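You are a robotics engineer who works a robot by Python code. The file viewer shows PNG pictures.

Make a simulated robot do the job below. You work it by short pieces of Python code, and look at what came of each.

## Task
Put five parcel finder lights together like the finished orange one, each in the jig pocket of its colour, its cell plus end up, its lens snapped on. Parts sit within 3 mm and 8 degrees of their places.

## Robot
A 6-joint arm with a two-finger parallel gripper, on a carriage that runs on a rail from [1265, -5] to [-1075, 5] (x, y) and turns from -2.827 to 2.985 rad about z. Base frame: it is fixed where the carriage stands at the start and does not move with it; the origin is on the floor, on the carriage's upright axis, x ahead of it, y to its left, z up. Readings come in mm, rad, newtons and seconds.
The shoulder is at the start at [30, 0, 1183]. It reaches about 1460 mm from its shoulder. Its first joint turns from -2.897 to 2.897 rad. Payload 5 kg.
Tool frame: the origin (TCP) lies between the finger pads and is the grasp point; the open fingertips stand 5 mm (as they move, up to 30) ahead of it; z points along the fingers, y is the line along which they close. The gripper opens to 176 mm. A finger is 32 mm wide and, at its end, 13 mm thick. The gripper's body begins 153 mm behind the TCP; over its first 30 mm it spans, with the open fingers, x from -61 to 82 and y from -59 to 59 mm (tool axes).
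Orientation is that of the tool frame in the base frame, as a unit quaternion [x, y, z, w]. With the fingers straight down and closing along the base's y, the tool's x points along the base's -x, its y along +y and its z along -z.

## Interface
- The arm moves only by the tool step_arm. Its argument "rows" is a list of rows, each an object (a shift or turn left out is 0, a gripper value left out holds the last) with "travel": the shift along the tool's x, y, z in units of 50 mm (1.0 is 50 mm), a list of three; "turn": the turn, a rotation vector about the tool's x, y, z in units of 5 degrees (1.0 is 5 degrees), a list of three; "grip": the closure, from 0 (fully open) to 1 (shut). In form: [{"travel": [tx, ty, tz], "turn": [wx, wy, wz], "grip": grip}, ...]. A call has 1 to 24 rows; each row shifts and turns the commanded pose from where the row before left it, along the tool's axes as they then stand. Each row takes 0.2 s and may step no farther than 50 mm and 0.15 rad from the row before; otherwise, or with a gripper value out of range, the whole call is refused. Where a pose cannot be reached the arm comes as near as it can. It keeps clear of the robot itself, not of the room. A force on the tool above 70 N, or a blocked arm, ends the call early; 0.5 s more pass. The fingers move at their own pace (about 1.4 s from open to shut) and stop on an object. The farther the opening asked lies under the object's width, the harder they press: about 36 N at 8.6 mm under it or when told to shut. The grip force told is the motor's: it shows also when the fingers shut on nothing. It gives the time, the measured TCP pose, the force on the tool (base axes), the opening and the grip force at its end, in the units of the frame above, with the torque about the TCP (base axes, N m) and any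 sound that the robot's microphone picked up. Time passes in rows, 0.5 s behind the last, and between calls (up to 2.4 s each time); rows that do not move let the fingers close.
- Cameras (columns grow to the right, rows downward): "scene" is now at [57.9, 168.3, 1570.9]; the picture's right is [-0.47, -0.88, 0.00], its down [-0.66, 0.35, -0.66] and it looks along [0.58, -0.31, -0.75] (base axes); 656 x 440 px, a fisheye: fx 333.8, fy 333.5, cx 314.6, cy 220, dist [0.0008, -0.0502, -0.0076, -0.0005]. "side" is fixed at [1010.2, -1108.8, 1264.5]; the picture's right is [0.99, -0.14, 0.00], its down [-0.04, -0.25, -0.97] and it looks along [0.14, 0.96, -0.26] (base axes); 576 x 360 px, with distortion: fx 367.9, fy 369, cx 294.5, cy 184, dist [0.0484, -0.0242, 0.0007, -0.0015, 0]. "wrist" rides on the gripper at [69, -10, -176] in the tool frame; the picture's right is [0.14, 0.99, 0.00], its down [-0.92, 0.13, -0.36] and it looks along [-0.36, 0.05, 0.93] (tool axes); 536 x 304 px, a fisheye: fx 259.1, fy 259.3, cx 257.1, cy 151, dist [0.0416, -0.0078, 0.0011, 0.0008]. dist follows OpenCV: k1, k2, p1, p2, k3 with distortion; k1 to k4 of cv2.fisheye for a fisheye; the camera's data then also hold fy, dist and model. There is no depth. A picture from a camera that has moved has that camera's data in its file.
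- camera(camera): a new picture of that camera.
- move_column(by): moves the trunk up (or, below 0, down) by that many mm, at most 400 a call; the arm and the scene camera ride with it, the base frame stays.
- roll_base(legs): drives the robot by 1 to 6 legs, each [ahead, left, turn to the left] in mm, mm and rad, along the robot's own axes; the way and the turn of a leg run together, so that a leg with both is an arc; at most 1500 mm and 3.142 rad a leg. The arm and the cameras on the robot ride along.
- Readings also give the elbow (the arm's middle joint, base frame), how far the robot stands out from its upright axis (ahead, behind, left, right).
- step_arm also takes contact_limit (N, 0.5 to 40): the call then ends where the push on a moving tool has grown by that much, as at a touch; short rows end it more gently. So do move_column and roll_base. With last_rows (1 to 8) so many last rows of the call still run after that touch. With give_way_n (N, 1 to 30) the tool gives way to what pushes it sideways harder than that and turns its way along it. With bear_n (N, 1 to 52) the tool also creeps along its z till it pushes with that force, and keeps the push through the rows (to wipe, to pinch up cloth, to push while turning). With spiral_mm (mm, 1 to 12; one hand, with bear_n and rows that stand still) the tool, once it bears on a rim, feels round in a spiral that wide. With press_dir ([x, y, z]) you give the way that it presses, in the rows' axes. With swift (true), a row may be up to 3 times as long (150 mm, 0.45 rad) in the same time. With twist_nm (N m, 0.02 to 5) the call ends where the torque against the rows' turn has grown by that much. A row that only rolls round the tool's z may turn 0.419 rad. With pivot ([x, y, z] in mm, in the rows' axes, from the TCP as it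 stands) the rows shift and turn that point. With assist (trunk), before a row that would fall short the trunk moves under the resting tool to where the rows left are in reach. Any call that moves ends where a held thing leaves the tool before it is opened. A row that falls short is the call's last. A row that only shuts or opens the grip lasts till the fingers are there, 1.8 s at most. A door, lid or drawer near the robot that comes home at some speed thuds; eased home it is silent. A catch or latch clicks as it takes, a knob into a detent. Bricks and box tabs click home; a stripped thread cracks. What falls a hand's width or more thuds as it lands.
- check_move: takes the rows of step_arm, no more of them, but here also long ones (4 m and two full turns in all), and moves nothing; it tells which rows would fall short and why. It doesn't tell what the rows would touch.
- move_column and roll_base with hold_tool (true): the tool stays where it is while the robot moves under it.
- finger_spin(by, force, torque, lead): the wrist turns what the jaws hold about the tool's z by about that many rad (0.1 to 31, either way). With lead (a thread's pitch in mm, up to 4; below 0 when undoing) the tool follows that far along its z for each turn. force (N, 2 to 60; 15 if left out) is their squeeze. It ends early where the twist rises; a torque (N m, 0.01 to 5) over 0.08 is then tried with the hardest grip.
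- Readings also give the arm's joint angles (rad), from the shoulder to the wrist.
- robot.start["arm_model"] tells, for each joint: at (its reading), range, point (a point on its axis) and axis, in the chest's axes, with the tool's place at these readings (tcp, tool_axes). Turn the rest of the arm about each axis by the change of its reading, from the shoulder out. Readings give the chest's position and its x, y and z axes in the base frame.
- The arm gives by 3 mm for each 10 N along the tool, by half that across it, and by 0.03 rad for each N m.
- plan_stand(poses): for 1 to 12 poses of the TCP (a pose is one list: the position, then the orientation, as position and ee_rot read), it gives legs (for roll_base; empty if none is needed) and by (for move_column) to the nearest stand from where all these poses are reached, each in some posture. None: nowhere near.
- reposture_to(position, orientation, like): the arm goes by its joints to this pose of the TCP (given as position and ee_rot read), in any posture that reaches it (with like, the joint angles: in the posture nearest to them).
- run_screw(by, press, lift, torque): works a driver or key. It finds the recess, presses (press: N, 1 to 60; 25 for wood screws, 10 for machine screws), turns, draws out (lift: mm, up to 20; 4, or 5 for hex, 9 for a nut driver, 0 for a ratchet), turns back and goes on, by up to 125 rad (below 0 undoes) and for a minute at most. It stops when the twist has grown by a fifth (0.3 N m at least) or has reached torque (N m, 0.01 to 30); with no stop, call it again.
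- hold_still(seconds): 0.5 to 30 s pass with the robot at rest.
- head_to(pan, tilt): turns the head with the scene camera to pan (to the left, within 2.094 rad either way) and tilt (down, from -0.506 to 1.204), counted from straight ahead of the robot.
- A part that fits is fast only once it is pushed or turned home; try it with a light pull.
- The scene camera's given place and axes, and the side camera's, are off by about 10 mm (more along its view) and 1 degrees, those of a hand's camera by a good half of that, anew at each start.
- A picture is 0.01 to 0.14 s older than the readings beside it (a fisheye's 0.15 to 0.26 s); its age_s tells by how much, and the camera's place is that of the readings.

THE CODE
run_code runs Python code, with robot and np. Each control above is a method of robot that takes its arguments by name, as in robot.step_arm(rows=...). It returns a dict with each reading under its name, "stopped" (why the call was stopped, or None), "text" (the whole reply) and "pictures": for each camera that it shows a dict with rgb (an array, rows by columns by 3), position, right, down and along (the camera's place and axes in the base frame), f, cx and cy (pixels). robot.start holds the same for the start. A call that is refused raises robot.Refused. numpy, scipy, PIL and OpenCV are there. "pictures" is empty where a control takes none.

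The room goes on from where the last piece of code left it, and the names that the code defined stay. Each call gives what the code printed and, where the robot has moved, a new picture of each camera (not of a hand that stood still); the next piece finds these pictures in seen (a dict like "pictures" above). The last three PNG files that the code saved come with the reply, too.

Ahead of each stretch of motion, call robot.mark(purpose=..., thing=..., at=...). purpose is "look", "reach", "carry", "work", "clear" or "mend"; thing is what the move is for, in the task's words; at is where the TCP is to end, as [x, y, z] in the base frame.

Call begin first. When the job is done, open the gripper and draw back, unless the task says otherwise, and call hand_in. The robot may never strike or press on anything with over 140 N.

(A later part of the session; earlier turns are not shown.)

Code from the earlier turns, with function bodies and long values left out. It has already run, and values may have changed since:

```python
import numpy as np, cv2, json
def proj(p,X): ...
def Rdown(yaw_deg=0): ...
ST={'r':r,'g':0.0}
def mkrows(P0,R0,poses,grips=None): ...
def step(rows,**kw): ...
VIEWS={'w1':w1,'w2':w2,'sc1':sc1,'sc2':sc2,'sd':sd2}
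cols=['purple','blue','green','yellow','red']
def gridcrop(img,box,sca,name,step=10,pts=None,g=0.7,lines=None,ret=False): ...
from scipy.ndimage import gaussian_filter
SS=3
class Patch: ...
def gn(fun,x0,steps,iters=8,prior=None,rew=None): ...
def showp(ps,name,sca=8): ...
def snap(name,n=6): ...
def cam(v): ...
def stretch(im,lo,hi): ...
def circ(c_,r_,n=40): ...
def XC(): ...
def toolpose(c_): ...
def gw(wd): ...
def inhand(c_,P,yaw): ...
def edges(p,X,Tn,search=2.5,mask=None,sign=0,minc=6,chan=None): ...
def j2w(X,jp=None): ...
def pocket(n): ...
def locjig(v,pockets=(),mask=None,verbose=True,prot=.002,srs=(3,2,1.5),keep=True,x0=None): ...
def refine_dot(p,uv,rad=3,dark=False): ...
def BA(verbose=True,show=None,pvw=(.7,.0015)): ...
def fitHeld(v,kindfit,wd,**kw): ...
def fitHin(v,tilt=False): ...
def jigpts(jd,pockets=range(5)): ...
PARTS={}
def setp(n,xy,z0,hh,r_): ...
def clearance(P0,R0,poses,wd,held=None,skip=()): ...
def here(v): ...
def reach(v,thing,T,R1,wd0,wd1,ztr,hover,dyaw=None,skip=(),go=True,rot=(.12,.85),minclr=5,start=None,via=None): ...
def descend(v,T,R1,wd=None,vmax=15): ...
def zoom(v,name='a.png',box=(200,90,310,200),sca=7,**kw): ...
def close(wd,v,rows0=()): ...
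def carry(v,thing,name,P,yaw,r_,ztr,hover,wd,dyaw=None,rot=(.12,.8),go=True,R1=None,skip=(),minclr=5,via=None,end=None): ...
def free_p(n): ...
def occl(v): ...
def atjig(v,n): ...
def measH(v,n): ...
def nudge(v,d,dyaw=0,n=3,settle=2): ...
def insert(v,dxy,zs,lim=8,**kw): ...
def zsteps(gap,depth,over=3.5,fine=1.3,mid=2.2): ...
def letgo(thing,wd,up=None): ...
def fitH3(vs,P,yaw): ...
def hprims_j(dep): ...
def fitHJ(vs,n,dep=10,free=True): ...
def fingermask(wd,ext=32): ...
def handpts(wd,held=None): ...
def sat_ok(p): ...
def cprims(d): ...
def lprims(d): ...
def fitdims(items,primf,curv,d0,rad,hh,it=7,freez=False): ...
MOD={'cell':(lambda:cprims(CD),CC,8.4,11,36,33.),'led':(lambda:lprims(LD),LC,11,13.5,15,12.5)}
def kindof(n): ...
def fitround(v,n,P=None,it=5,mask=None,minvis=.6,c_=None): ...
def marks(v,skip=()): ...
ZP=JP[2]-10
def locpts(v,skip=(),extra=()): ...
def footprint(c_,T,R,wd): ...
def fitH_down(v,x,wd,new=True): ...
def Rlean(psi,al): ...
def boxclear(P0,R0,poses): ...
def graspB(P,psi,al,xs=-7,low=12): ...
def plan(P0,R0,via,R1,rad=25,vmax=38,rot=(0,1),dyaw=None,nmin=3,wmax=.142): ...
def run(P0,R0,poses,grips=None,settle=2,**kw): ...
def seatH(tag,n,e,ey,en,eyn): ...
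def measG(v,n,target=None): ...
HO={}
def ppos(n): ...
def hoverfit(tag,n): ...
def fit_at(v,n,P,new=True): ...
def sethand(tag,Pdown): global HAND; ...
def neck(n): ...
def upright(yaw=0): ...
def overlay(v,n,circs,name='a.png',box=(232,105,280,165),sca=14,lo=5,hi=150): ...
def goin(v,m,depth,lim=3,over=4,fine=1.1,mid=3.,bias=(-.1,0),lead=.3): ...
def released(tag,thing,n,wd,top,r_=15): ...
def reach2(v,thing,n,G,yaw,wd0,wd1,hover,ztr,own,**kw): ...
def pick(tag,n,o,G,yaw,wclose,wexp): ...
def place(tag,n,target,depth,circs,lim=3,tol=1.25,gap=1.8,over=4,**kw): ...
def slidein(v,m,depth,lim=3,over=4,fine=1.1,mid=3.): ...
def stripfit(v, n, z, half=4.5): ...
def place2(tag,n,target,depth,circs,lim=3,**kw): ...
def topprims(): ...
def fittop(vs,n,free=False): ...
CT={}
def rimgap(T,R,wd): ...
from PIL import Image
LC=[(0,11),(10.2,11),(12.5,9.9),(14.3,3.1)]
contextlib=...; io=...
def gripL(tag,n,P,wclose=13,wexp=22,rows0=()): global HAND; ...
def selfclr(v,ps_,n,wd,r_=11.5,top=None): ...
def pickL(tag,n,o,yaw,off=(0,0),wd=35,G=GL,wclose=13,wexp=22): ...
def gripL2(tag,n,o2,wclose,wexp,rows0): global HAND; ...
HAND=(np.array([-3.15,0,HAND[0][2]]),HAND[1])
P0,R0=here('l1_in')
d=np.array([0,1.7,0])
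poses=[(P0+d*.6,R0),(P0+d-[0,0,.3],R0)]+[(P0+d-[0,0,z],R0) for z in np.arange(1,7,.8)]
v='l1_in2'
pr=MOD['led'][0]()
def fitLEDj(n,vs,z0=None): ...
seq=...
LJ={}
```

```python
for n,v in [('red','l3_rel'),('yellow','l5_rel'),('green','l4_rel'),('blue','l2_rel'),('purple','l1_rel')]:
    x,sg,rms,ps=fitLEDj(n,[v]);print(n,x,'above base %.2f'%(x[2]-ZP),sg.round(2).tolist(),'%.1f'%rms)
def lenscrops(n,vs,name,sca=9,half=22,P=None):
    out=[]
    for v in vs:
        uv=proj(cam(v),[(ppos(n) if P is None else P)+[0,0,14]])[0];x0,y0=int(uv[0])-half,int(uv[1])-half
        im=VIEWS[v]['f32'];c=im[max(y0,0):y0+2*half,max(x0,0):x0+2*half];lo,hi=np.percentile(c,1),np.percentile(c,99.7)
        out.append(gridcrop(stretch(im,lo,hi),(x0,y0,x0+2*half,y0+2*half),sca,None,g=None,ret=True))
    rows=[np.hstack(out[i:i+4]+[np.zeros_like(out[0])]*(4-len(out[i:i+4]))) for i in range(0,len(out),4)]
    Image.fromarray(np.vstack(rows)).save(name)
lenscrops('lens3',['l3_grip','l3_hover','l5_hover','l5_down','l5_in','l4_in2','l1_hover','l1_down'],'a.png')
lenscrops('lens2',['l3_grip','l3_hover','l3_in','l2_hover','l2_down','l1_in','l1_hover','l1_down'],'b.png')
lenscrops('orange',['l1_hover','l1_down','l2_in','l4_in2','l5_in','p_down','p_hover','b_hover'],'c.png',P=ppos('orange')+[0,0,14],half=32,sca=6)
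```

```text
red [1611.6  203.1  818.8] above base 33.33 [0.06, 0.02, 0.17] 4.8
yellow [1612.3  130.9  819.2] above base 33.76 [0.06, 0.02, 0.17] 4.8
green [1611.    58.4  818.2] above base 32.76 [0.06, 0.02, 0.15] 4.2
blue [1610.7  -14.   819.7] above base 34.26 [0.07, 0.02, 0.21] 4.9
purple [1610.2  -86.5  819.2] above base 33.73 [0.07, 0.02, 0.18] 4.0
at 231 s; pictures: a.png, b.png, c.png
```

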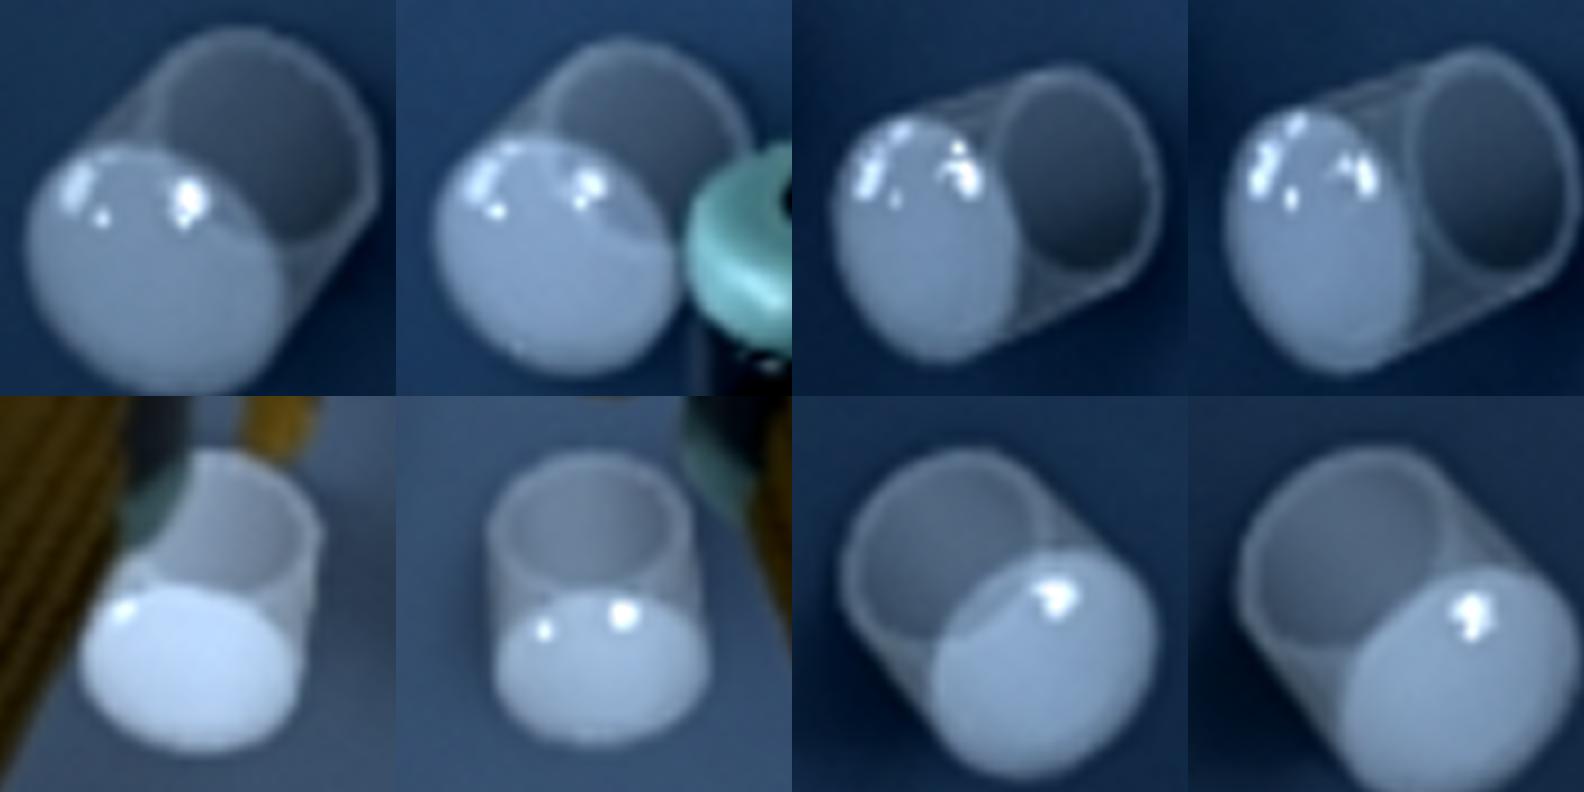

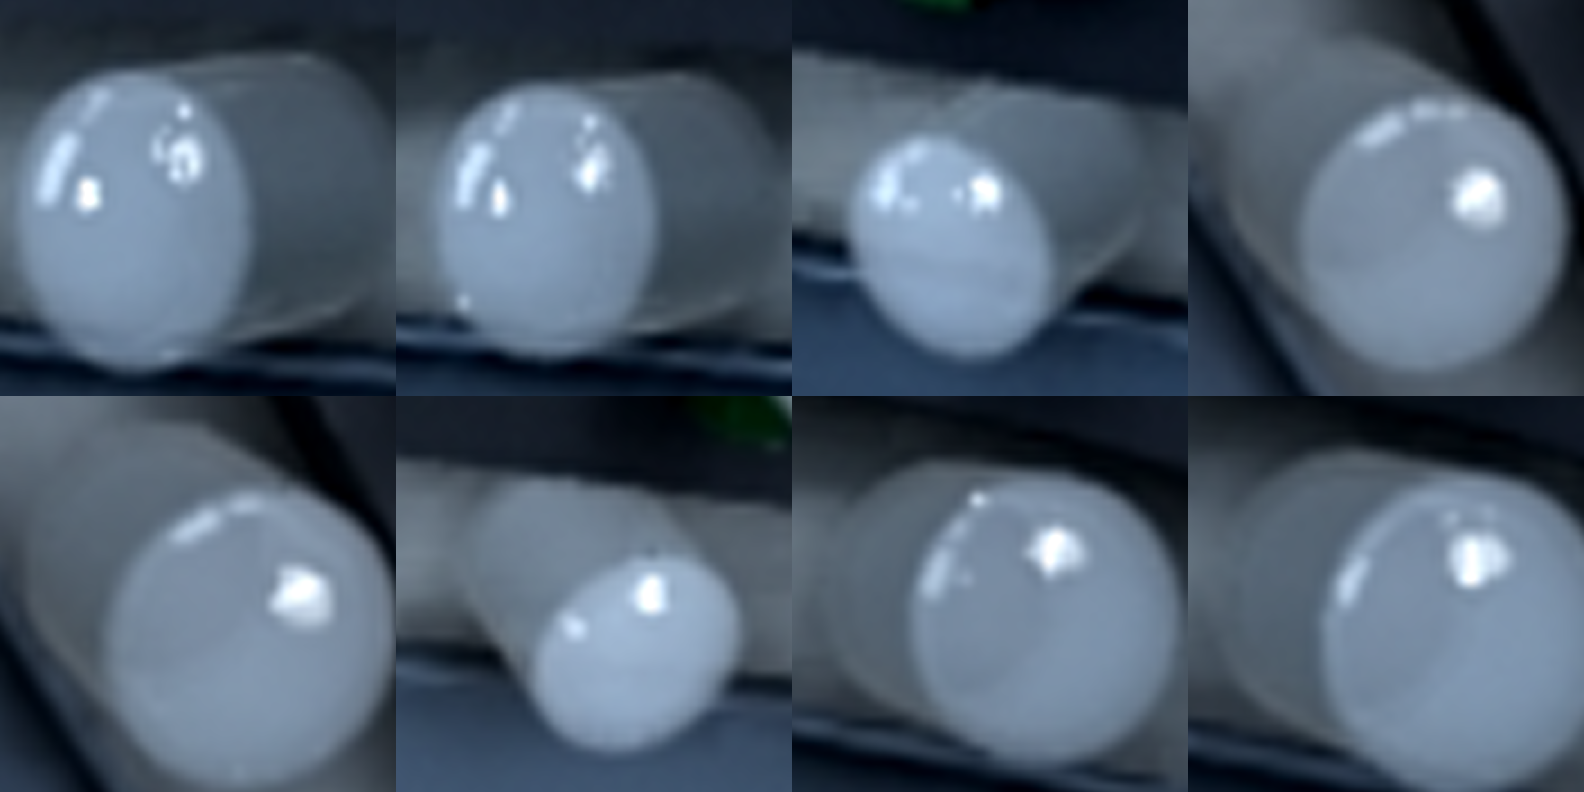

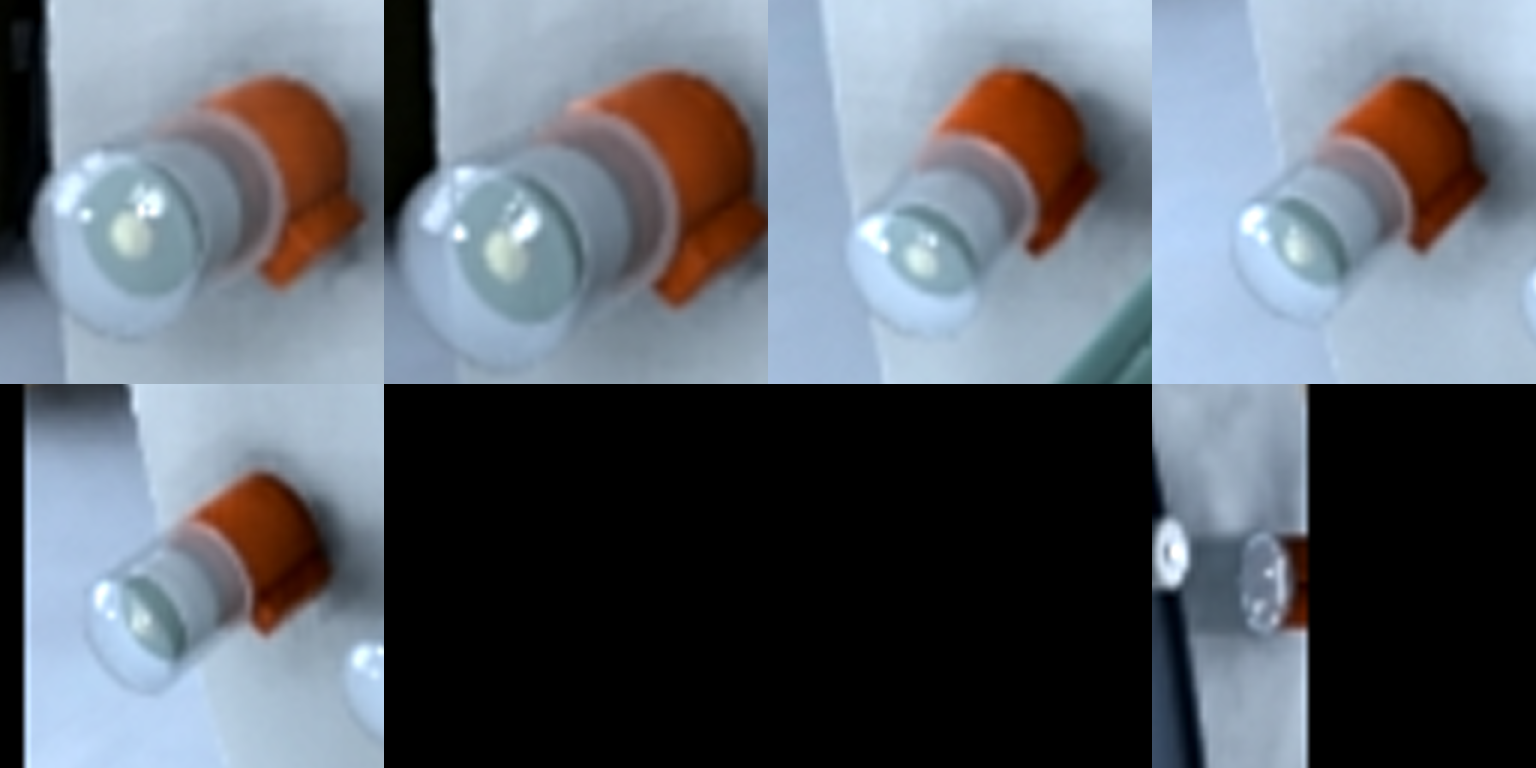

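```python
def lensmasks(s_,P,Rp,L):
    R_,H,c,Ri=L;o=Rp.T@(s_.o-P);D=s_.d@(Rp.T@s_.R).T
    k=np.array([1,1,R_/c]);oe=(o-[0,0,H])*k;De=D*k;De/=np.linalg.norm(De,axis=1)[:,None]
    de=np.linalg.norm(oe-(De@oe)[:,None]*De,axis=1);top=np.clip((R_-de)/.3+.5,0,1)
    t0=-o[2]/D[:,2];t1=(H-o[2])/D[:,2];tm=np.clip(-(D[:,:2]@o[:2])/(D[:,:2]**2).sum(1),np.minimum(t0,t1),np.maximum(t0,t1))
    dh=np.linalg.norm(o[:2]+tm[:,None]*D[:,:2],axis=1);hull=np.clip((R_-dh)/.3+.5,0,1)
    X=o+t0[:,None]*D;rr=np.hypot(X[:,0],X[:,1]);inn=np.clip((Ri-rr)/.3+.5,0,1);ring=np.clip((R_-rr)/.3+.5,0,1)-inn
    return top,hull,ring,inn,X,rr,o+t1[:,None]*D,de
def solveB(s_,Bs):
    h_,w_=s_.img.shape[:2];Bs=np.stack(Bs,-1).astype(np.float32).reshape(h_,SS,w_,SS,-1).mean((1,3));Bs=gaussian_filter(Bs,(s_.sig,s_.sig,0),mode='nearest')
    A_=Bs[s_.m].astype(float);Y=s_.img[s_.m];Aw=A_*s_.w[:,None];co=np.linalg.solve(Aw.T@A_+.02*np.eye(A_.shape[1]),Aw.T@Y)
    s_.pred=Bs@co;s_.res=A_@co-Y;return (s_.res*np.sqrt(s_.w)[:,None]).ravel()
def rlens(s_,P,Rp,L,extra=None):
    top,hull,ring,inn,X,rr,X1,de=lensmasks(s_,P,Rp,L);nt=1-top;sh=np.exp(-np.maximum(rr-L[0],0)/7);bg=nt*(1-hull)
    Bs=[nt,nt*X[:,0]/20,nt*X[:,1]/20,nt*sh,nt*sh*X[:,0]/rr,nt*sh*X[:,1]/rr,nt*hull,nt*ring,nt*inn,top,top*X1[:,0]/14,top*X1[:,1]/14,top*inn,top*(de/L[0])**4]
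    if extra is not None: Bs+=[e*nt for e in extra]
    return solveB(s_,Bs)
def lpatch(v,P,rad=16.5):
    mask=cv2.dilate(fingermask(VIEWS[v]['gw']).astype(np.uint8),np.ones((5,5)))>0
    mask|=cv2.dilate((VIEWS[v]['f32'].min(2)>np.percentile(VIEWS[v]['f32'].min(2),100)*2).astype(np.uint8),np.ones((3,3)))>0
    p=Patch(cam(v),P,rad,31,mask);g=p.img.mean(2);hi=g>np.percentile(g[p.m],85)+12;p.m&=~(cv2.dilate(hi.astype(np.uint8),np.ones((3,3)))>0);p.w=np.ones(p.m.sum());return p
vs=['l3_grip','l5_hover','l5_down','l4_in2','l1_hover','l1_down','l1_in','l4_rel'];P=ppos('lens3');ps=[lpatch(v,P) for v in vs]
L0=[13.9,26,4,12];off=np.zeros((len(vs),2))
for it in range(3):
    for i,p in enumerate(ps): off[i]=gn(lambda y:rlens(p,P+np.r_[y,0],np.eye(3),L0),off[i],[.35,.35],5,rew=p.reweight)[0]
    L0,sg,rms=gn(lambda y:np.concatenate([rlens(p,P+np.r_[off[i]+y[4:],0],np.eye(3),y[:4]) for i,p in enumerate(ps)]),np.r_[L0,0,0],[.2,.4,.4,.2,.3,.3],4);off+=L0[4:];L0=L0[:4]
    print(L0.round(2).tolist(),sg.round(2).tolist(),rms)
print(off.round(1));showp(ps,'a.png')
```

```text
[14.04, 26.62, 4.49, 12.19] [0.01, 0.03, 0.12, 0.04, 0.01, 0.01] 2.5384605543671306
[14.05, 27.03, 4.5, 12.23] [0.01, 0.02, 0.1, 0.04, 0.01, 0.01] 2.359197787688004
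[14.02, 27.3, 4.51, 12.15] [0.01, 0.02, 0.09, 0.04, 0.01, 0.01] 2.296567123832424
[[ 0.5 -0.3]
 [ 0.3  0.2]
 [-0.1  1.7]
 [-0.2 -0.2]
 [ 0.9 -0. ]
 [ 2.   1.9]
 [ 0.7 -0.7]
 [-0.  -0.3]]
at 231 s; pictures: none, as the robot has not moved
```

```python
for it in range(2):
    xs=[];
    def f(y): return np.concatenate([rlens(p,P+np.r_[y[4+2*i:6+2*i],0],np.eye(3),y[:4]) for i,p in enumerate(ps)])
    y,sg,rms=gn(f,np.r_[L0,off.ravel()],[.2,.4,.4,.2]+[.3]*off.size,3,rew=lambda:[p.reweight() for p in ps]);L0=y[:4];off=y[4:].reshape(-1,2)
    print(L0.round(2).tolist(),sg[:4].round(2).tolist(),rms)
print(off.round(1).tolist())
def showl(ps,name,sca=5):
    ims=[]
    for p in ps:
        lo,hi=np.percentile(p.img[p.m],1),np.percentile(p.img[p.m],99.5);pr_=np.where(p.m[...,None],p.pred,p.pred*.7)
        im=np.clip((np.vstack([p.img,pr_])-lo)/(hi-lo)*255,0,255).astype(np.uint8);ims.append(cv2.resize(im,None,fx=sca,fy=sca,interpolation=cv2.INTER_CUBIC))
    H_=max(i.shape[0] for i in ims);Image.fromarray(np.hstack([np.pad(i,((0,H_-i.shape[0]),(0,4),(0,0))) for i in ims])).save(name)
showl(ps,'d.png',4)
```

```text
[13.9, 27.96, 4.6, 11.79] [0.01, 0.03, 0.08, 0.04] 2.210915954552509
[13.9, 27.98, 4.62, 11.75] [0.01, 0.03, 0.08, 0.04] 2.2078746123276756
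[[0.1, 0.0], [0.1, 0.8], [-0.3, 2.2], [-0.7, -0.4], [0.7, -0.4], [1.6, 1.4], [0.2, -1.0], [-0.7, -0.5]]
at 231 s; pictures: d.png
```

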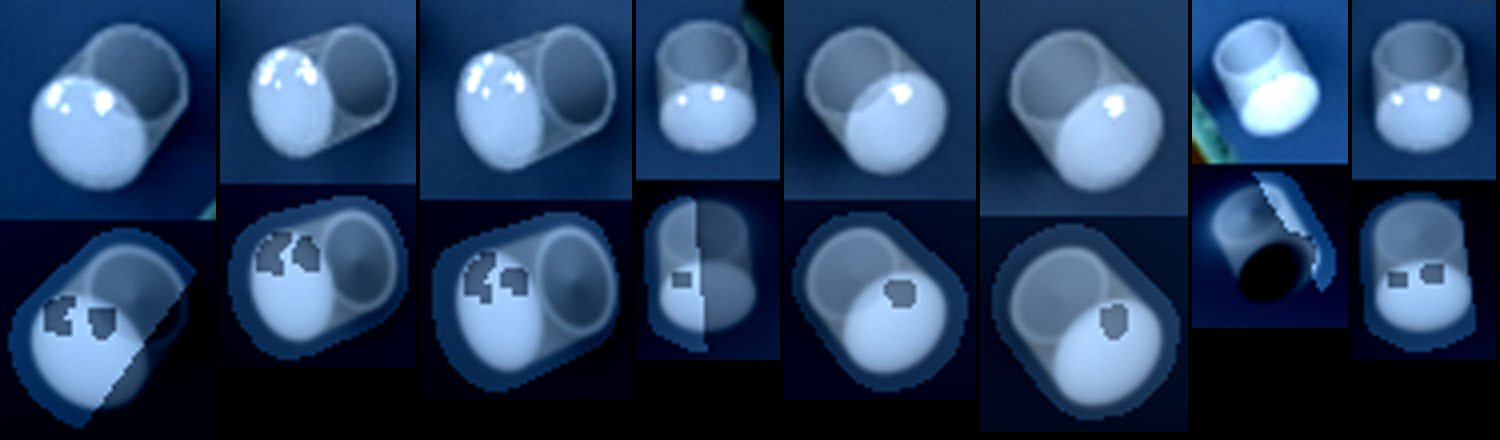

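```python
LD=[13.9,28,4.6,11.75]
def rlens(s_,P,Rp,L,ax=None):
    top,hull,ring,inn,X,rr,X1,de=lensmasks(s_,P,Rp,L);nt=1-top;sh=np.exp(-np.maximum(rr-L[0],0)/7)
    Bs=[nt,nt*X[:,0]/20,nt*X[:,1]/20,nt*sh,nt*hull,nt*ring,nt*inn,top,top*X1[:,0]/14,top*X1[:,1]/14,top*inn,top*(de/L[0])**4]
    if ax is not None:
        g=X[:,ax]+P[ax];ks=np.arange(np.floor(g.min()/2.5),np.ceil(g.max()/2.5)+1)*2.5
        if not hasattr(s_,'ks'): s_.ks=ks
        t=nt*(1-.25*hull)+.15*top
        Bs+=[t*np.maximum(1-abs(g-k)/2.5,0) for k in s_.ks]
    return solveB(s_,Bs)
AX={'lens1':1,'lens2':0}
def lpatch(v,P,rad=16.5,dil=3):
    mask=cv2.dilate(fingermask(VIEWS[v]['gw']).astype(np.uint8),np.ones((dil,dil)))>0
    p=Patch(cam(v),P,rad,31,mask);n0=Patch(cam(v),P,rad,31).m.sum();p.vis=p.m.sum()/n0
    if p.vis<.1: return p
    g=p.img.mean(2);hi=g>np.percentile(g[p.m],85)+14;p.m&=~(cv2.dilate(hi.astype(np.uint8),np.ones((3,3)))>0);p.w=np.ones(p.m.sum());return p
def fitlens(v,n,P=None,it=6,minvis=.6):
    P=ppos(n) if P is None else P;uv=proj(cam(v),[P,P+[0,0,30]])
    if (uv<[14,14]).any() or (uv>[521,289]).any() or np.hypot(*(uv[1]-[257,151]))>255: return None
    p=lpatch(v,P)
    if p.vis<minvis: return None
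    x,sg,rms=gn(lambda y:rlens(p,np.r_[y,P[2]],np.eye(3),LD,AX.get(n)),P[:2],[.35,.35],it,rew=p.reweight)
    return np.r_[x,P[2]],None,rms,p
vv=['l3_in','l5_in','l4_in2','l2_hover','l2_down','l2_in','l1_hover','l1_in2','l5_hover','l4_hover']
show=[]
for n in ['lens1','lens2','lens3','lens4','lens5']:
    es=[]
    for v in vv:
        o=fitlens(v,n,minvis=.85)
        if o: es.append(o[0][:2]);last=o[3];print('  ',n,v,o[0].round(1),'%.1f'%o[2])
    if es: print(n,np.median(es,0));PARTS[n]['xy']=np.median(es,0);show.append(last)
    PARTS[n]['top']=PARTS[n]['z0']+32.6;PARTS[n]['r']=14
showl(show,'a.png',6)
```

```text
lens1 l3_in [1740.2 -103.2  777.4] 4.2
   lens1 l5_in [1745.4 -103.7  777.4] 4.1
   lens1 l4_in2 [1742.8 -103.9  777.4] 2.8
   lens1 l2_hover [1742.8 -103.7  777.4] 3.8
   lens1 l2_down [1743.  -103.6  777.4] 3.6
lens1 [1742.8 -103.7]
   lens2 l3_in [1660.    55.6  777.4] 3.2
   lens2 l2_hover [1660.6   54.   777.4] 2.8
   lens2 l2_down [1660.7   54.1  777.4] 2.6
   lens2 l1_hover [1660.9   54.4  777.4] 3.0
   lens2 l1_in2 [1660.1   54.   777.4] 3.6
lens2 [1660.6   54.1]
   lens3 l1_hover [1750.   103.2  781. ] 2.3
   lens3 l5_hover [1749.5  104.4  781. ] 3.5
lens3 [1749.7  103.8]
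   lens4 l2_hover [1831.6   91.9  781. ] 3.1
   lens4 l2_down [1831.5   92.   781. ] 3.0
   lens4 l5_hover [1832.    94.1  781. ] 3.0
lens4 [1831.6   92. ]
   lens5 l2_in [1807.8  308.3  777.4] 7.6
   lens5 l1_hover [1812.9  311.4  777.4] 6.1
   lens5 l1_in2 [1815.3  304.6  777.4] 6.8
   lens5 l5_hover [1810.8  306.4  777.4] 4.1
lens5 [1811.9  307.3]
at 231 s; pictures: a.png
```

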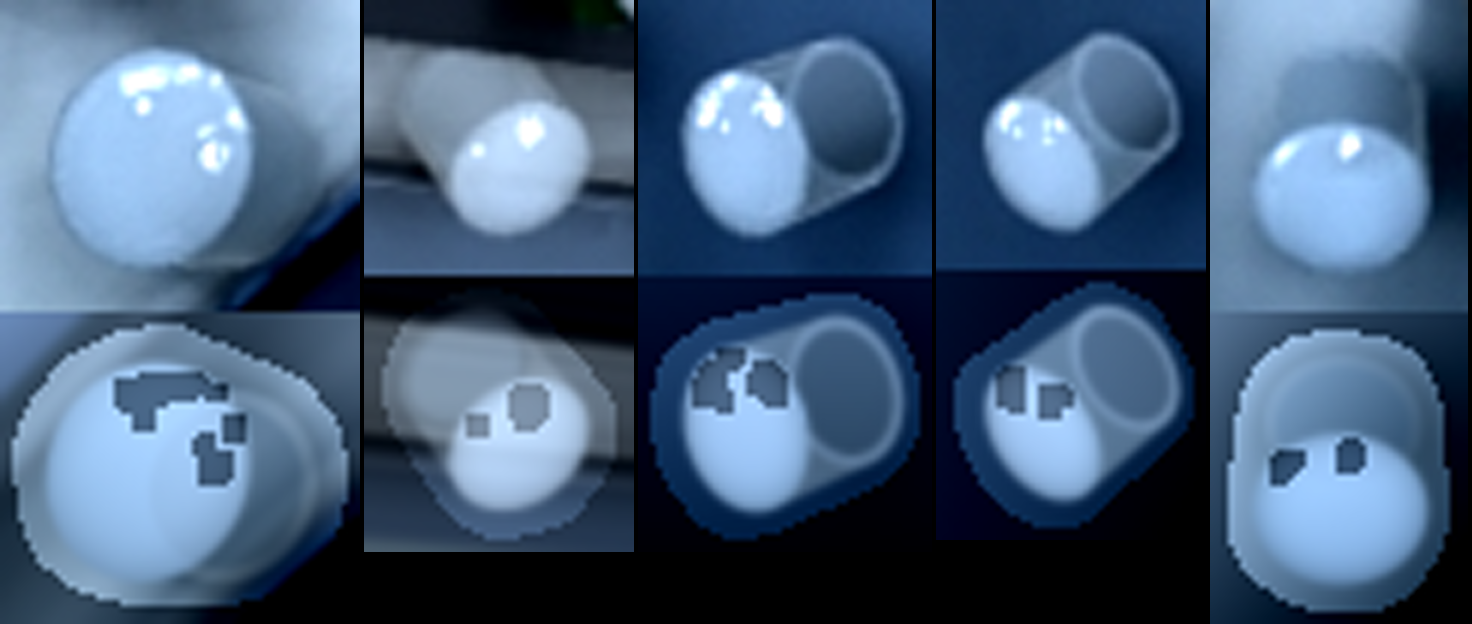

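```python
PARTS['lens5']['xy']=np.array([1810.3,305.8]);PARTS['orange']['r']=15
for n in cols: PARTS['j_'+n]['r']=14
def q(f,*a,**k):
    with contextlib.redirect_stdout(io.StringIO()): return f(*a,**k)
for n,G in [('lens1',44.5),('lens2',44.5),('lens3',41),('lens4',41),('lens5',44.5)]:
    for yaw in [0,30,45,60,75,90,-30,-45,-60,-75,-90]:
        T=ppos(n)+[0,0,G];R=Rdown(yaw)
        print(n,yaw,'rim %.1f clr %.1f'%(rimgap(T,R,41),q(clearance,T+[0,0,20],R,[(T,R)],41,skip=(n,))))
```

```text
lens1 0 rim -2.2 clr 0.0
lens1 30 rim -2.2 clr 7.9
lens1 45 rim -2.2 clr 16.1
lens1 60 rim -2.2 clr 23.7
lens1 75 rim -2.2 clr 27.9
lens1 90 rim -1.0 clr 19.8
lens1 -30 rim -2.2 clr 0.0
lens1 -45 rim -2.2 clr 0.0
lens1 -60 rim -2.2 clr 3.3
lens1 -75 rim -2.2 clr 12.9
lens1 -90 rim -1.0 clr 19.8
lens2 0 rim -0.3 clr 22.7
lens2 30 rim -2.2 clr 7.6
lens2 45 rim -2.2 clr 0.0
lens2 60 rim -2.2 clr 0.0
lens2 75 rim -2.2 clr 0.0
lens2 90 rim -2.2 clr 0.0
lens2 -30 rim -2.2 clr 11.6
lens2 -45 rim -2.2 clr 4.6
lens2 -60 rim -2.2 clr 0.0
lens2 -75 rim -2.2 clr 0.0
lens2 -90 rim -2.2 clr 0.0
lens3 0 rim 53.0 clr 49.6
lens3 30 rim 38.4 clr 31.5
lens3 45 rim 34.0 clr 21.5
lens3 60 rim 32.0 clr 17.8
lens3 75 rim 32.5 clr 22.5
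lens3 90 rim 35.5 clr 21.8
lens3 -30 rim 38.4 clr 38.3
lens3 -45 rim 34.0 clr 32.6
lens3 -60 rim 32.0 clr 22.2
lens3 -75 rim 32.5 clr 17.8
lens3 -90 rim 35.5 clr 21.8
lens4 0 rim 73.2 clr 49.6
lens4 30 rim 58.6 clr 31.5
lens4 45 rim 54.2 clr 21.5
lens4 60 rim 52.2 clr 17.8
lens4 75 rim 52.7 clr 22.5
lens4 90 rim 55.7 clr 21.8
lens4 -30 rim 58.6 clr 43.3
lens4 -45 rim 54.2 clr 32.6
lens4 -60 rim 52.2 clr 22.2
lens4 -75 rim 52.7 clr 17.8
lens4 -90 rim 55.7 clr 21.8
lens5 0 rim 10.1 clr 113.7
lens5 30 rim 6.6 clr 92.4
lens5 45 rim 8.6 clr 89.8
lens5 60 rim 13.0 clr 93.1
lens5 75 rim 19.5 clr 101.9
lens5 90 rim 27.6 clr 115.7
lens5 -30 rim 6.6 clr 92.4
lens5 -45 rim 8.6 clr 89.8
lens5 -60 rim 13.0 clr 93.1
lens5 -75 rim 19.5 clr 101.9
lens5 -90 rim 27.6 clr 115.7
at 231 s; pictures: none, as the robot has not moved
```

```python
def hoverlens(tag,n):
    v=tag+'_hover';snap(v);locpts(v,skip=(n,));o=fitlens(v,n,it=8,minvis=.3);print('  ',n,o[0],'moved',(o[0]-ppos(n))[:2],'rms %.1f'%o[2],'tool',here(v)[0]);showl([o[3]],'a.png',8);return o
T=ppos('lens1')+[0,-4,44.5]
ps_=reach('l1_rel',"",T,Rdown(90),40,40,886,26,skip=('j_purple',),go=False,rot=(.12,.8))
assert selfclr('l1_rel',ps_,'purple',40)>3
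r=reach('l1_rel',"lens for the purple light",T,Rdown(90),40,40,886,26,skip=('j_purple',),rot=(.12,.8))
o=hoverlens('n1','lens1')
```

```text
clearance [('lens1', np.float64(8.1)), ('orange', np.float64(18.5)), ('j_blue', np.float64(18.9)), ('j_green', np.float64(84.8))]
  rows 14
  clearance [('j_purple', np.float64(8.2)), ('wall', np.float64(183.2))]
  clearance [('lens1', np.float64(8.1)), ('orange', np.float64(18.5)), ('j_blue', np.float64(18.9)), ('j_green', np.float64(84.8))]
  rows 14
t 234.3 P [1740.9 -107.2  848. ] yaw 89.84 lean(0.08,0.24) F [0.4, -0.7, -0.2] M [0.02, -0.03, 0.02] w 39.7 gf 0.1 stop: None
    ['mean force: [0.22, -0.18, -0.64]']
  err vs aim [-1.9  0.5  0.1] [0.24, -0.08, -0.16]
  loc n1_hover [] res [] tool [1741.1 -108.3  848. ]
   lens1 [1741.9 -103.9  777.4] moved [-0.9 -0.1] rms 2.6 tool [1741.1 -108.3  848. ]
at 234 s; pictures: scene, wrist, side, a.png
```

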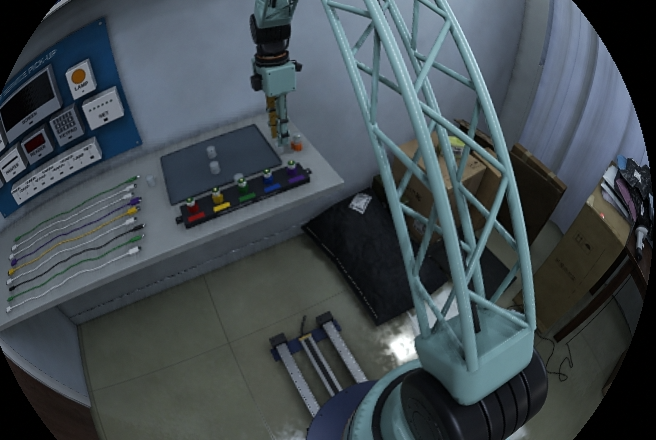

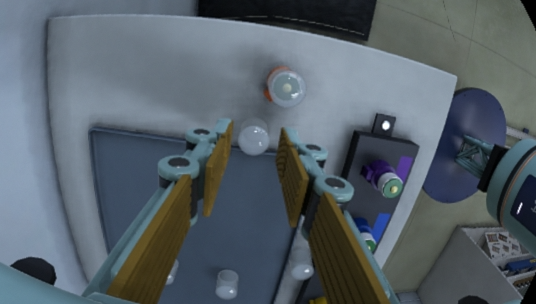

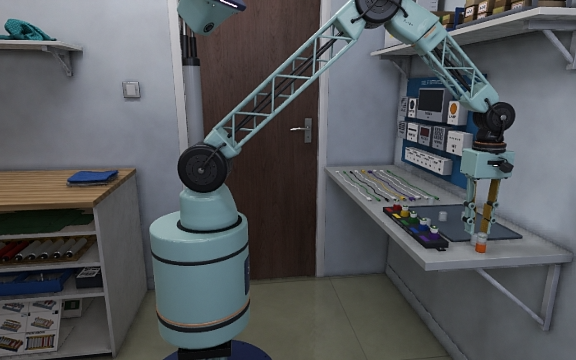

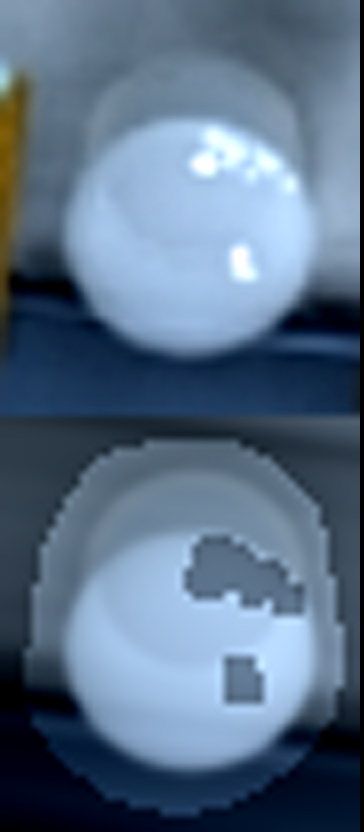

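```python
def lensstrip(v,z,half=7,x0=None):
    c_=cam(v);Pt,Rt=here(v);X_=XC();x0=HAND[0][0] if x0 is None else x0
    m=np.zeros((304,536),np.uint8);cv2.fillConvexPoly(m,cv2.convexHull(np.round(proj(X_,[[sx*30,sy*half,zz] for sx in(-1,1) for sy in(-1,1) for zz in(z-31,z)])).astype(np.int32)),1)
    p=Patch(c_,Pt+Rt@[x0,0,z],16.5,31,m==0);g=p.img.mean(2);hi=g>np.percentile(g[p.m],85)+14;p.m&=~(cv2.dilate(hi.astype(np.uint8),np.ones((3,3)))>0);p.w=np.ones(p.m.sum());Rp=Rt@HAND[1]
    x,sg,rms=gn(lambda y:rlens(p,Pt+Rt@[y[0],0,z],Rp,LD),[x0],[.3],6,rew=p.reweight);print('  strip x %.2f rms %.1f (was %.2f)'%(x[0],rms,x0));return x[0],p
def pickN(tag,n,o,yaw,off=(0,0),wd=40,G=44.5,wclose=19):
    global HAND
    T=o[0]+[off[0],off[1],G];R1=Rdown(yaw);P0,R0=here(tag+'_hover');dz=P0[2]-T[2];print('  rim gap %.1f'%rimgap(T,R1,wd))
    ps_=plan(P0,R0,[T+[0,0,dz*.7],T],R1,rad=dz*.28,vmax=5.2,rot=(0,.5));clearance(P0,R0,ps_,wd,skip=(n,))
    run(P0,R0,ps_,None,settle=1,contact_limit=4)
    v=tag+'_down';snap(v);locpts(v,skip=(n,));o2=fitlens(v,n,P=o[0],it=7,minvis=.3);ih=inhand(cam(v),o2[0],0)[0];err=ih-R1.T@(o[0]-T)
    print('  down',o2[0],'rms %.1f'%o2[2],'in tool',ih.round(2).tolist());showl([o2[3]],'a.png',8);ST['o2']=o2
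    if not(o2[2]<9 and abs(err[:2]).max()<4 and abs(ih[0])<8.5 and abs(ST['r']['wrist_force'][2])<2.5 and abs(err[2])<4): print('CHECK');return False
    return gripN(tag,n,o2,ih,err,wd,wclose)
def gripN(tag,n,o2,ih,err,wd=40,wclose=19):
    global HAND
    rows0=[]
    if err[2]>2.2 or abs(err[1])>2:
        P0,R0=here(tag+'_down');d=R0@[0,err[1]*.8,max(err[2],0)*.6];rows0=mkrows(P0,R0,[(P0+d,R0)],[gw(wd-4)])+[{'travel':[0,0,0]}]
    close(wclose,tag+'_grip',rows0);locpts(tag+'_grip',skip=(n,));sethand(tag,o2[0])
    if not rows0: HAND=(np.array([ih[0],0,(HAND[0][2]+ih[2])/2]),HAND[1])
    xs,p=lensstrip(tag+'_grip',HAND[0][2]);showl([o2[3],p],'a.png',8)
    k=.8 if rows0 else .4;HAND=(np.array([k*xs+(1-k)*HAND[0][0],0,HAND[0][2]]),HAND[1]);print('  HAND',HAND[0].round(2).tolist())
    return abs(ST['r']['grip_width']-27.5)<2
ok=pickN('n1','lens1',o,90,(0,-4));print(ok)
```

```text
rim gap 3.2
  clearance [('orange', np.float64(15.9)), ('j_purple', np.float64(70.5)), ('j_blue', np.float64(98.1)), ('lens2', np.float64(132.2))]
t 236.2 P [1742.3 -108.7  822.1] yaw 90.00 lean(-0.24,-0.24) F [1.2, -0.3, -0.9] M [0.04, 0.02, 0.01] w 39.7 gf 0.0 stop: None
  err vs aim [ 0.4 -0.8  0.2] [-0.24, 0.24, 0.0]
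  loc n1_down [] res [] tool [1742.2 -108.5  822. ]
  down [1741.5 -104.6  777.4] rms 2.8 in tool [-4.13, 0.58, 44.56]
t 237.3 P [1743.4 -107.7  823.8] yaw 90.00 lean(-0.24,-0.24) F [0.2, -0.7, 2.5] M [0.01, 0.01, -0.04] w 28.1 gf 34.9 stop: None
    ['mean force: [-0.31, -0.3, 0.58]']
  loc n1_grip [] res [] tool [1743.2 -107.8  823.3]
  HAND [-3.44, 0.0, 45.93]
  strip x -4.36 rms 2.3 (was -4.13)
  HAND [-4.22, 0.0, 45.25]
True
at 237 s; pictures: scene, wrist, side, a.png
```

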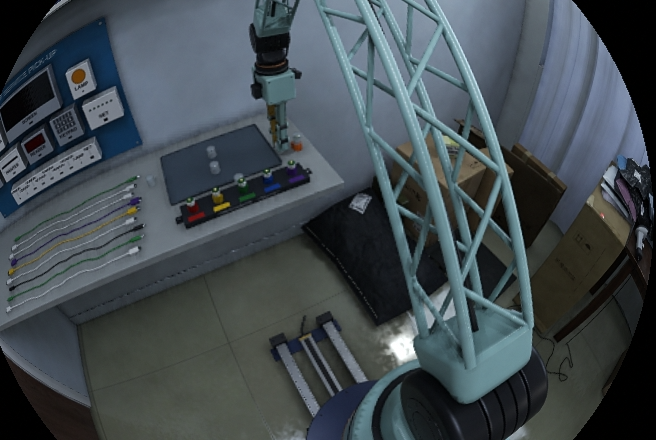

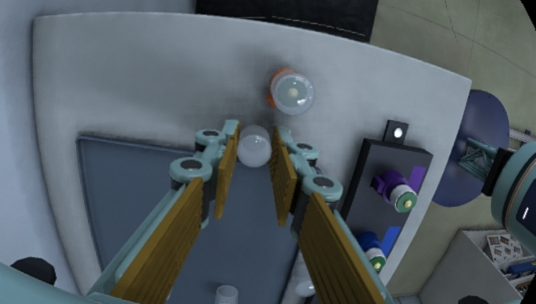

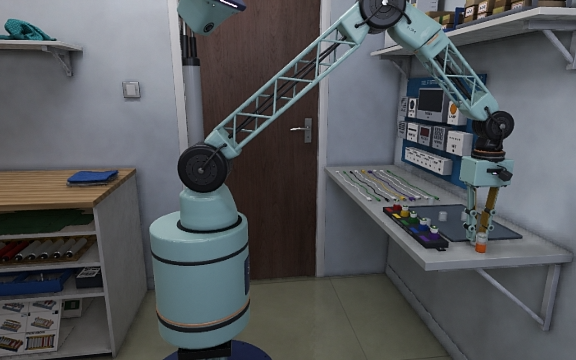

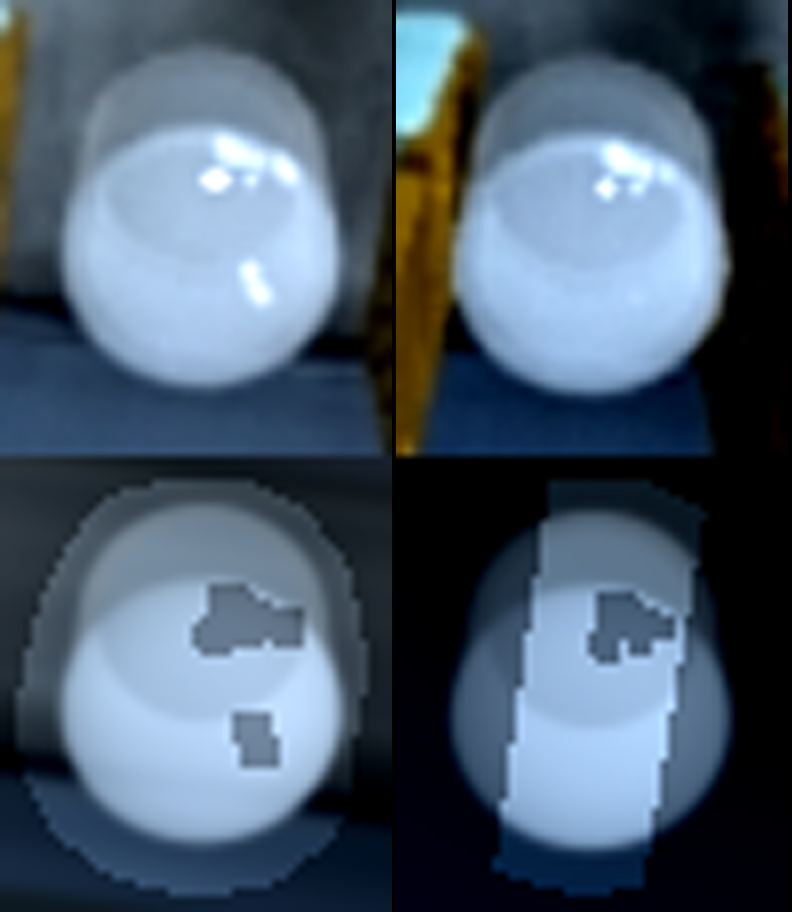

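```python
print(HO)
for v in ['n1_hover','n1_down','n1_grip']:
    P=ppos('orange')+[0,0,34.3];c_=cam(v);p=Patch(c_,P+[0,0,12],11,2)
    x,sg,rms=gn(lambda y:p.render(np.r_[y,P[2]],np.eye(3),pr,{1},11),P[:2],[.3,.3],7,rew=p.reweight);print(v,x.round(2).tolist(),rms,here(v)[0].round(2).tolist())
```

```text
{'blue': array([0.5, 0.1, 0. ]), 'purple': array([ 0.1,  0.2, -2.5]), 'green': array([0. , 0.1, 0. ]), 'yellow': array([-0.1,  0.3,  0. ]), 'red': array([-0.2,  0.4,  0. ])}
n1_hover [1723.98, -156.23] 6.724044742648515 [1741.07, -108.26, 847.99]
n1_down [1723.62, -156.78] 6.857082244666306 [1742.25, -108.48, 821.99]
n1_grip [1724.46, -155.93] 7.04572427225582 [1743.19, -107.82, 823.34]
at 237 s; pictures: none, as the robot has not moved
```

```python
HAND=(np.array([-4.3,0,45.25]),HAND[1])
LJ['purple']=np.array([1610.1,-86.5,819.7])
def RT(n): return LJ[n]+[0,0,10.2]
NC=[(0,13.9),(0,11.75),(28,13.9)]
def overlayN(v,n,name='a.png',box=(230,108,282,172),sca=13,lo=10,hi=190):
    c_=cam(v);Pt,Rt=here(v);Pp=Pt+Rt@HAND[0];Rp=Rt@HAND[1]
    ln=[(proj(c_,Pp+circ([0,0,z],r_)@Rp.T),(255,255,0)) for z,r_ in NC]+[proj(c_,circ(neck(n),11.2)),proj(c_,circ(neck(n)-[0,0,5.6],14))]+[(proj(c_,circ(LJ[n]+[0,0,12.55],9.86)),(0,255,255))]
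    im=stretch(VIEWS[v]['f32'],lo,hi);Image.fromarray(np.hstack([gridcrop(im,box,sca,None,g=.8,ret=True),gridcrop(im,box,sca,None,g=.8,ret=True,lines=ln)])).save(name)
r=carry('n1_grip',"lens onto the purple light",'lens1',RT('purple'),0,14,899,10,28,R1=upright(),end=20.5,skip=('j_purple',),rot=(.22,.85))
m=measG('n1_pk','purple',RT('purple'));overlayN('n1_pk','purple')
```

```text
clearance [('orange', np.float64(15.0)), ('j_blue', np.float64(35.3)), ('j_green', np.float64(100.1)), ('lens2', np.float64(114.0))]
  rows 15
t 241.0 P [1607.9  -86.3  880.6] yaw 0.57 lean(-0.34,0.23) F [0.0, 0.0, 0.0] M [0.03, -0.02, 0.01] w 28.1 gf 34.8 stop: None
    ['mean force: [0.27, -0.41, -0.1]']
  err vs aim [ 1.9  0.2 -4.6] [0.23, 0.04, 0.57]
n1_pk n 180 180 rms 0.12 dv [-0.8  0.3  0. ] [0.0, -0.06, 0.02]
  offset [1.08, 0.28, 5.45]
at 241 s; pictures: scene, wrist, side, a.png
```

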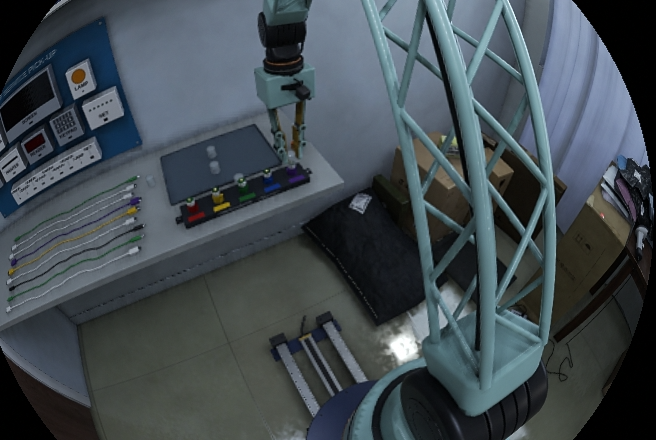

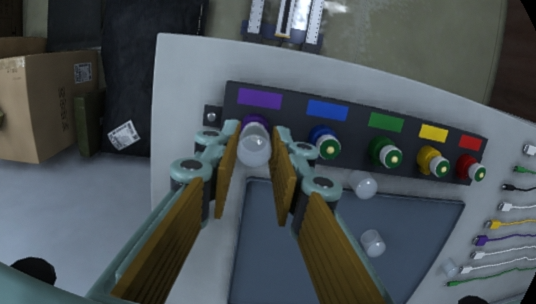

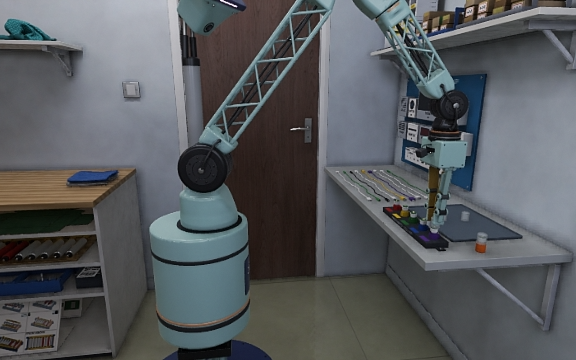

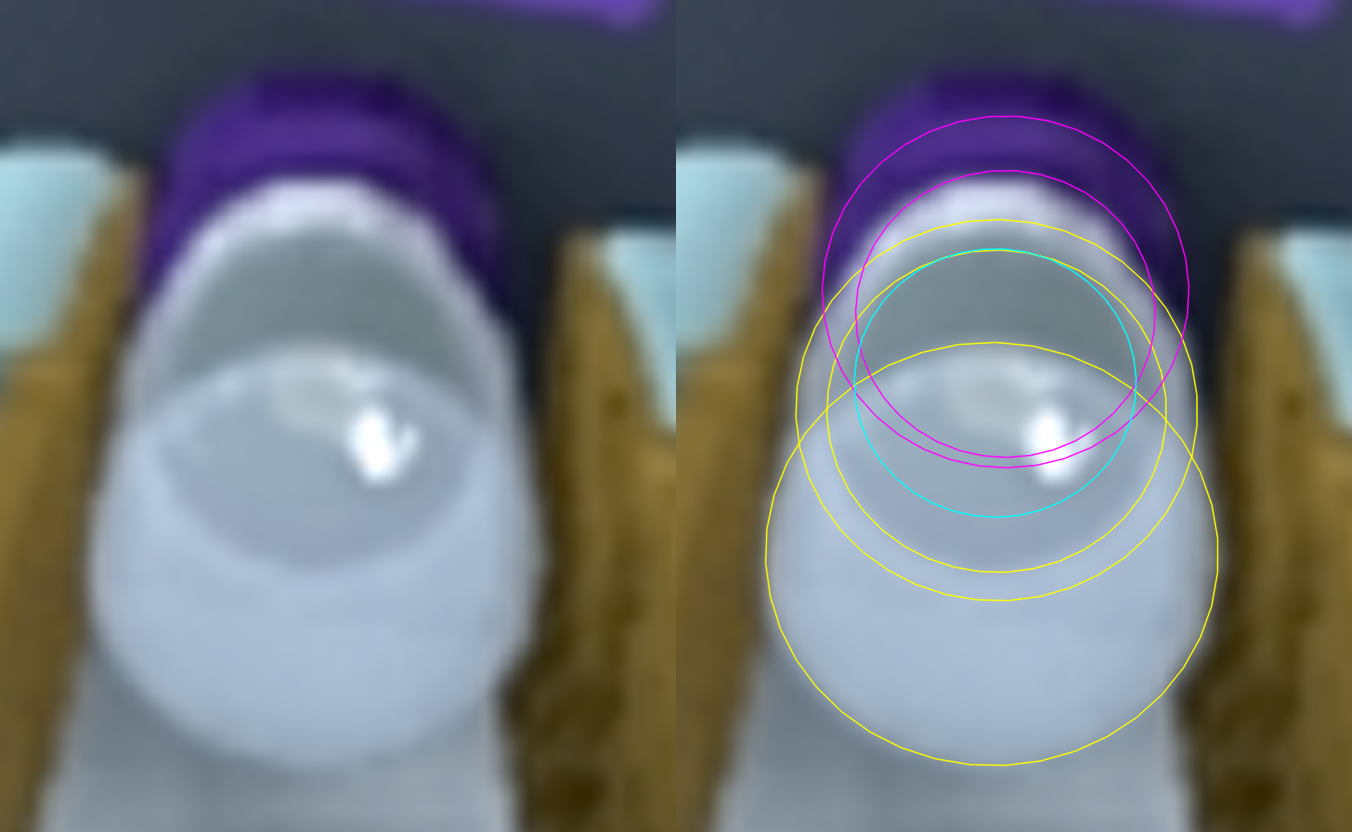

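```python
robot.mark(purpose="carry",thing="lens onto the purple light",at=np.round(neck('purple')+[-4,0,45.25-5],0).tolist())
def lensin(v,n,m,lim=3.5,onrim=False,k=.6):
    P0,R0=here(v);d=np.r_[-m[0],-m[1],0];gap=m[2];d2=np.r_[(neck(n)-LJ[n])[:2]*k,0]
    poses=[(P0+d*.6+[0,0,.3],R0),(P0+d,R0)] if onrim else [(P0+d*.8-[0,0,min(.9,max(gap,0)*.25)],R0)]
    z=P0[2]-poses[-1][0][2]
    while z<gap+24 and len(poses)<24:
        h=z-gap;z+=1.8 if h<-3 else 1.2 if h<1.2 else 3 if h<11.5 else 1.2
        poses.append((P0+d+d2*np.clip((z-gap-2)/8,0,1)-[0,0,z],R0))
    return step(mkrows(P0,R0,poses),contact_limit=lim)
def mN(v,n):
    m=measG(v,n,RT(n));b=m+RT(n)-neck(n);print('  to neck',b[:2].round(2).tolist(),'base above housing base %.2f'%(m[2]+RT(n)[2]-ZP));overlayN(v,n);return m
lensin('n1_pk','purple',m);m=mN('n1_in','purple')
```

```text
t 245.1 P [1605.7  -86.9  858.7] yaw 0.46 lean(-0.00,0.11) F [0.3, 0.5, -0.6] M [0.0, -0.06, -0.02] w 28.1 gf 34.7 stop: stopped in row 18: the force on the tool changed by as much as was asked; the commanded pose now lies on the row's line, as far along as the tool got
    ['heard: snap', "stopped in row 18: the force on the tool changed by as much as was asked; the commanded pose now lies on the row's line, as far along as the tool got"]
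n1_in n 180 180 rms 0.12 dv [-0.9  0.4 -0.7] [0.01, -0.04, -0.09]
  offset [-1.3, 0.11, -17.42]
  to neck [-1.36, -0.56] base above housing base 27.03
at 245 s; pictures: scene, wrist, side, a.png
```

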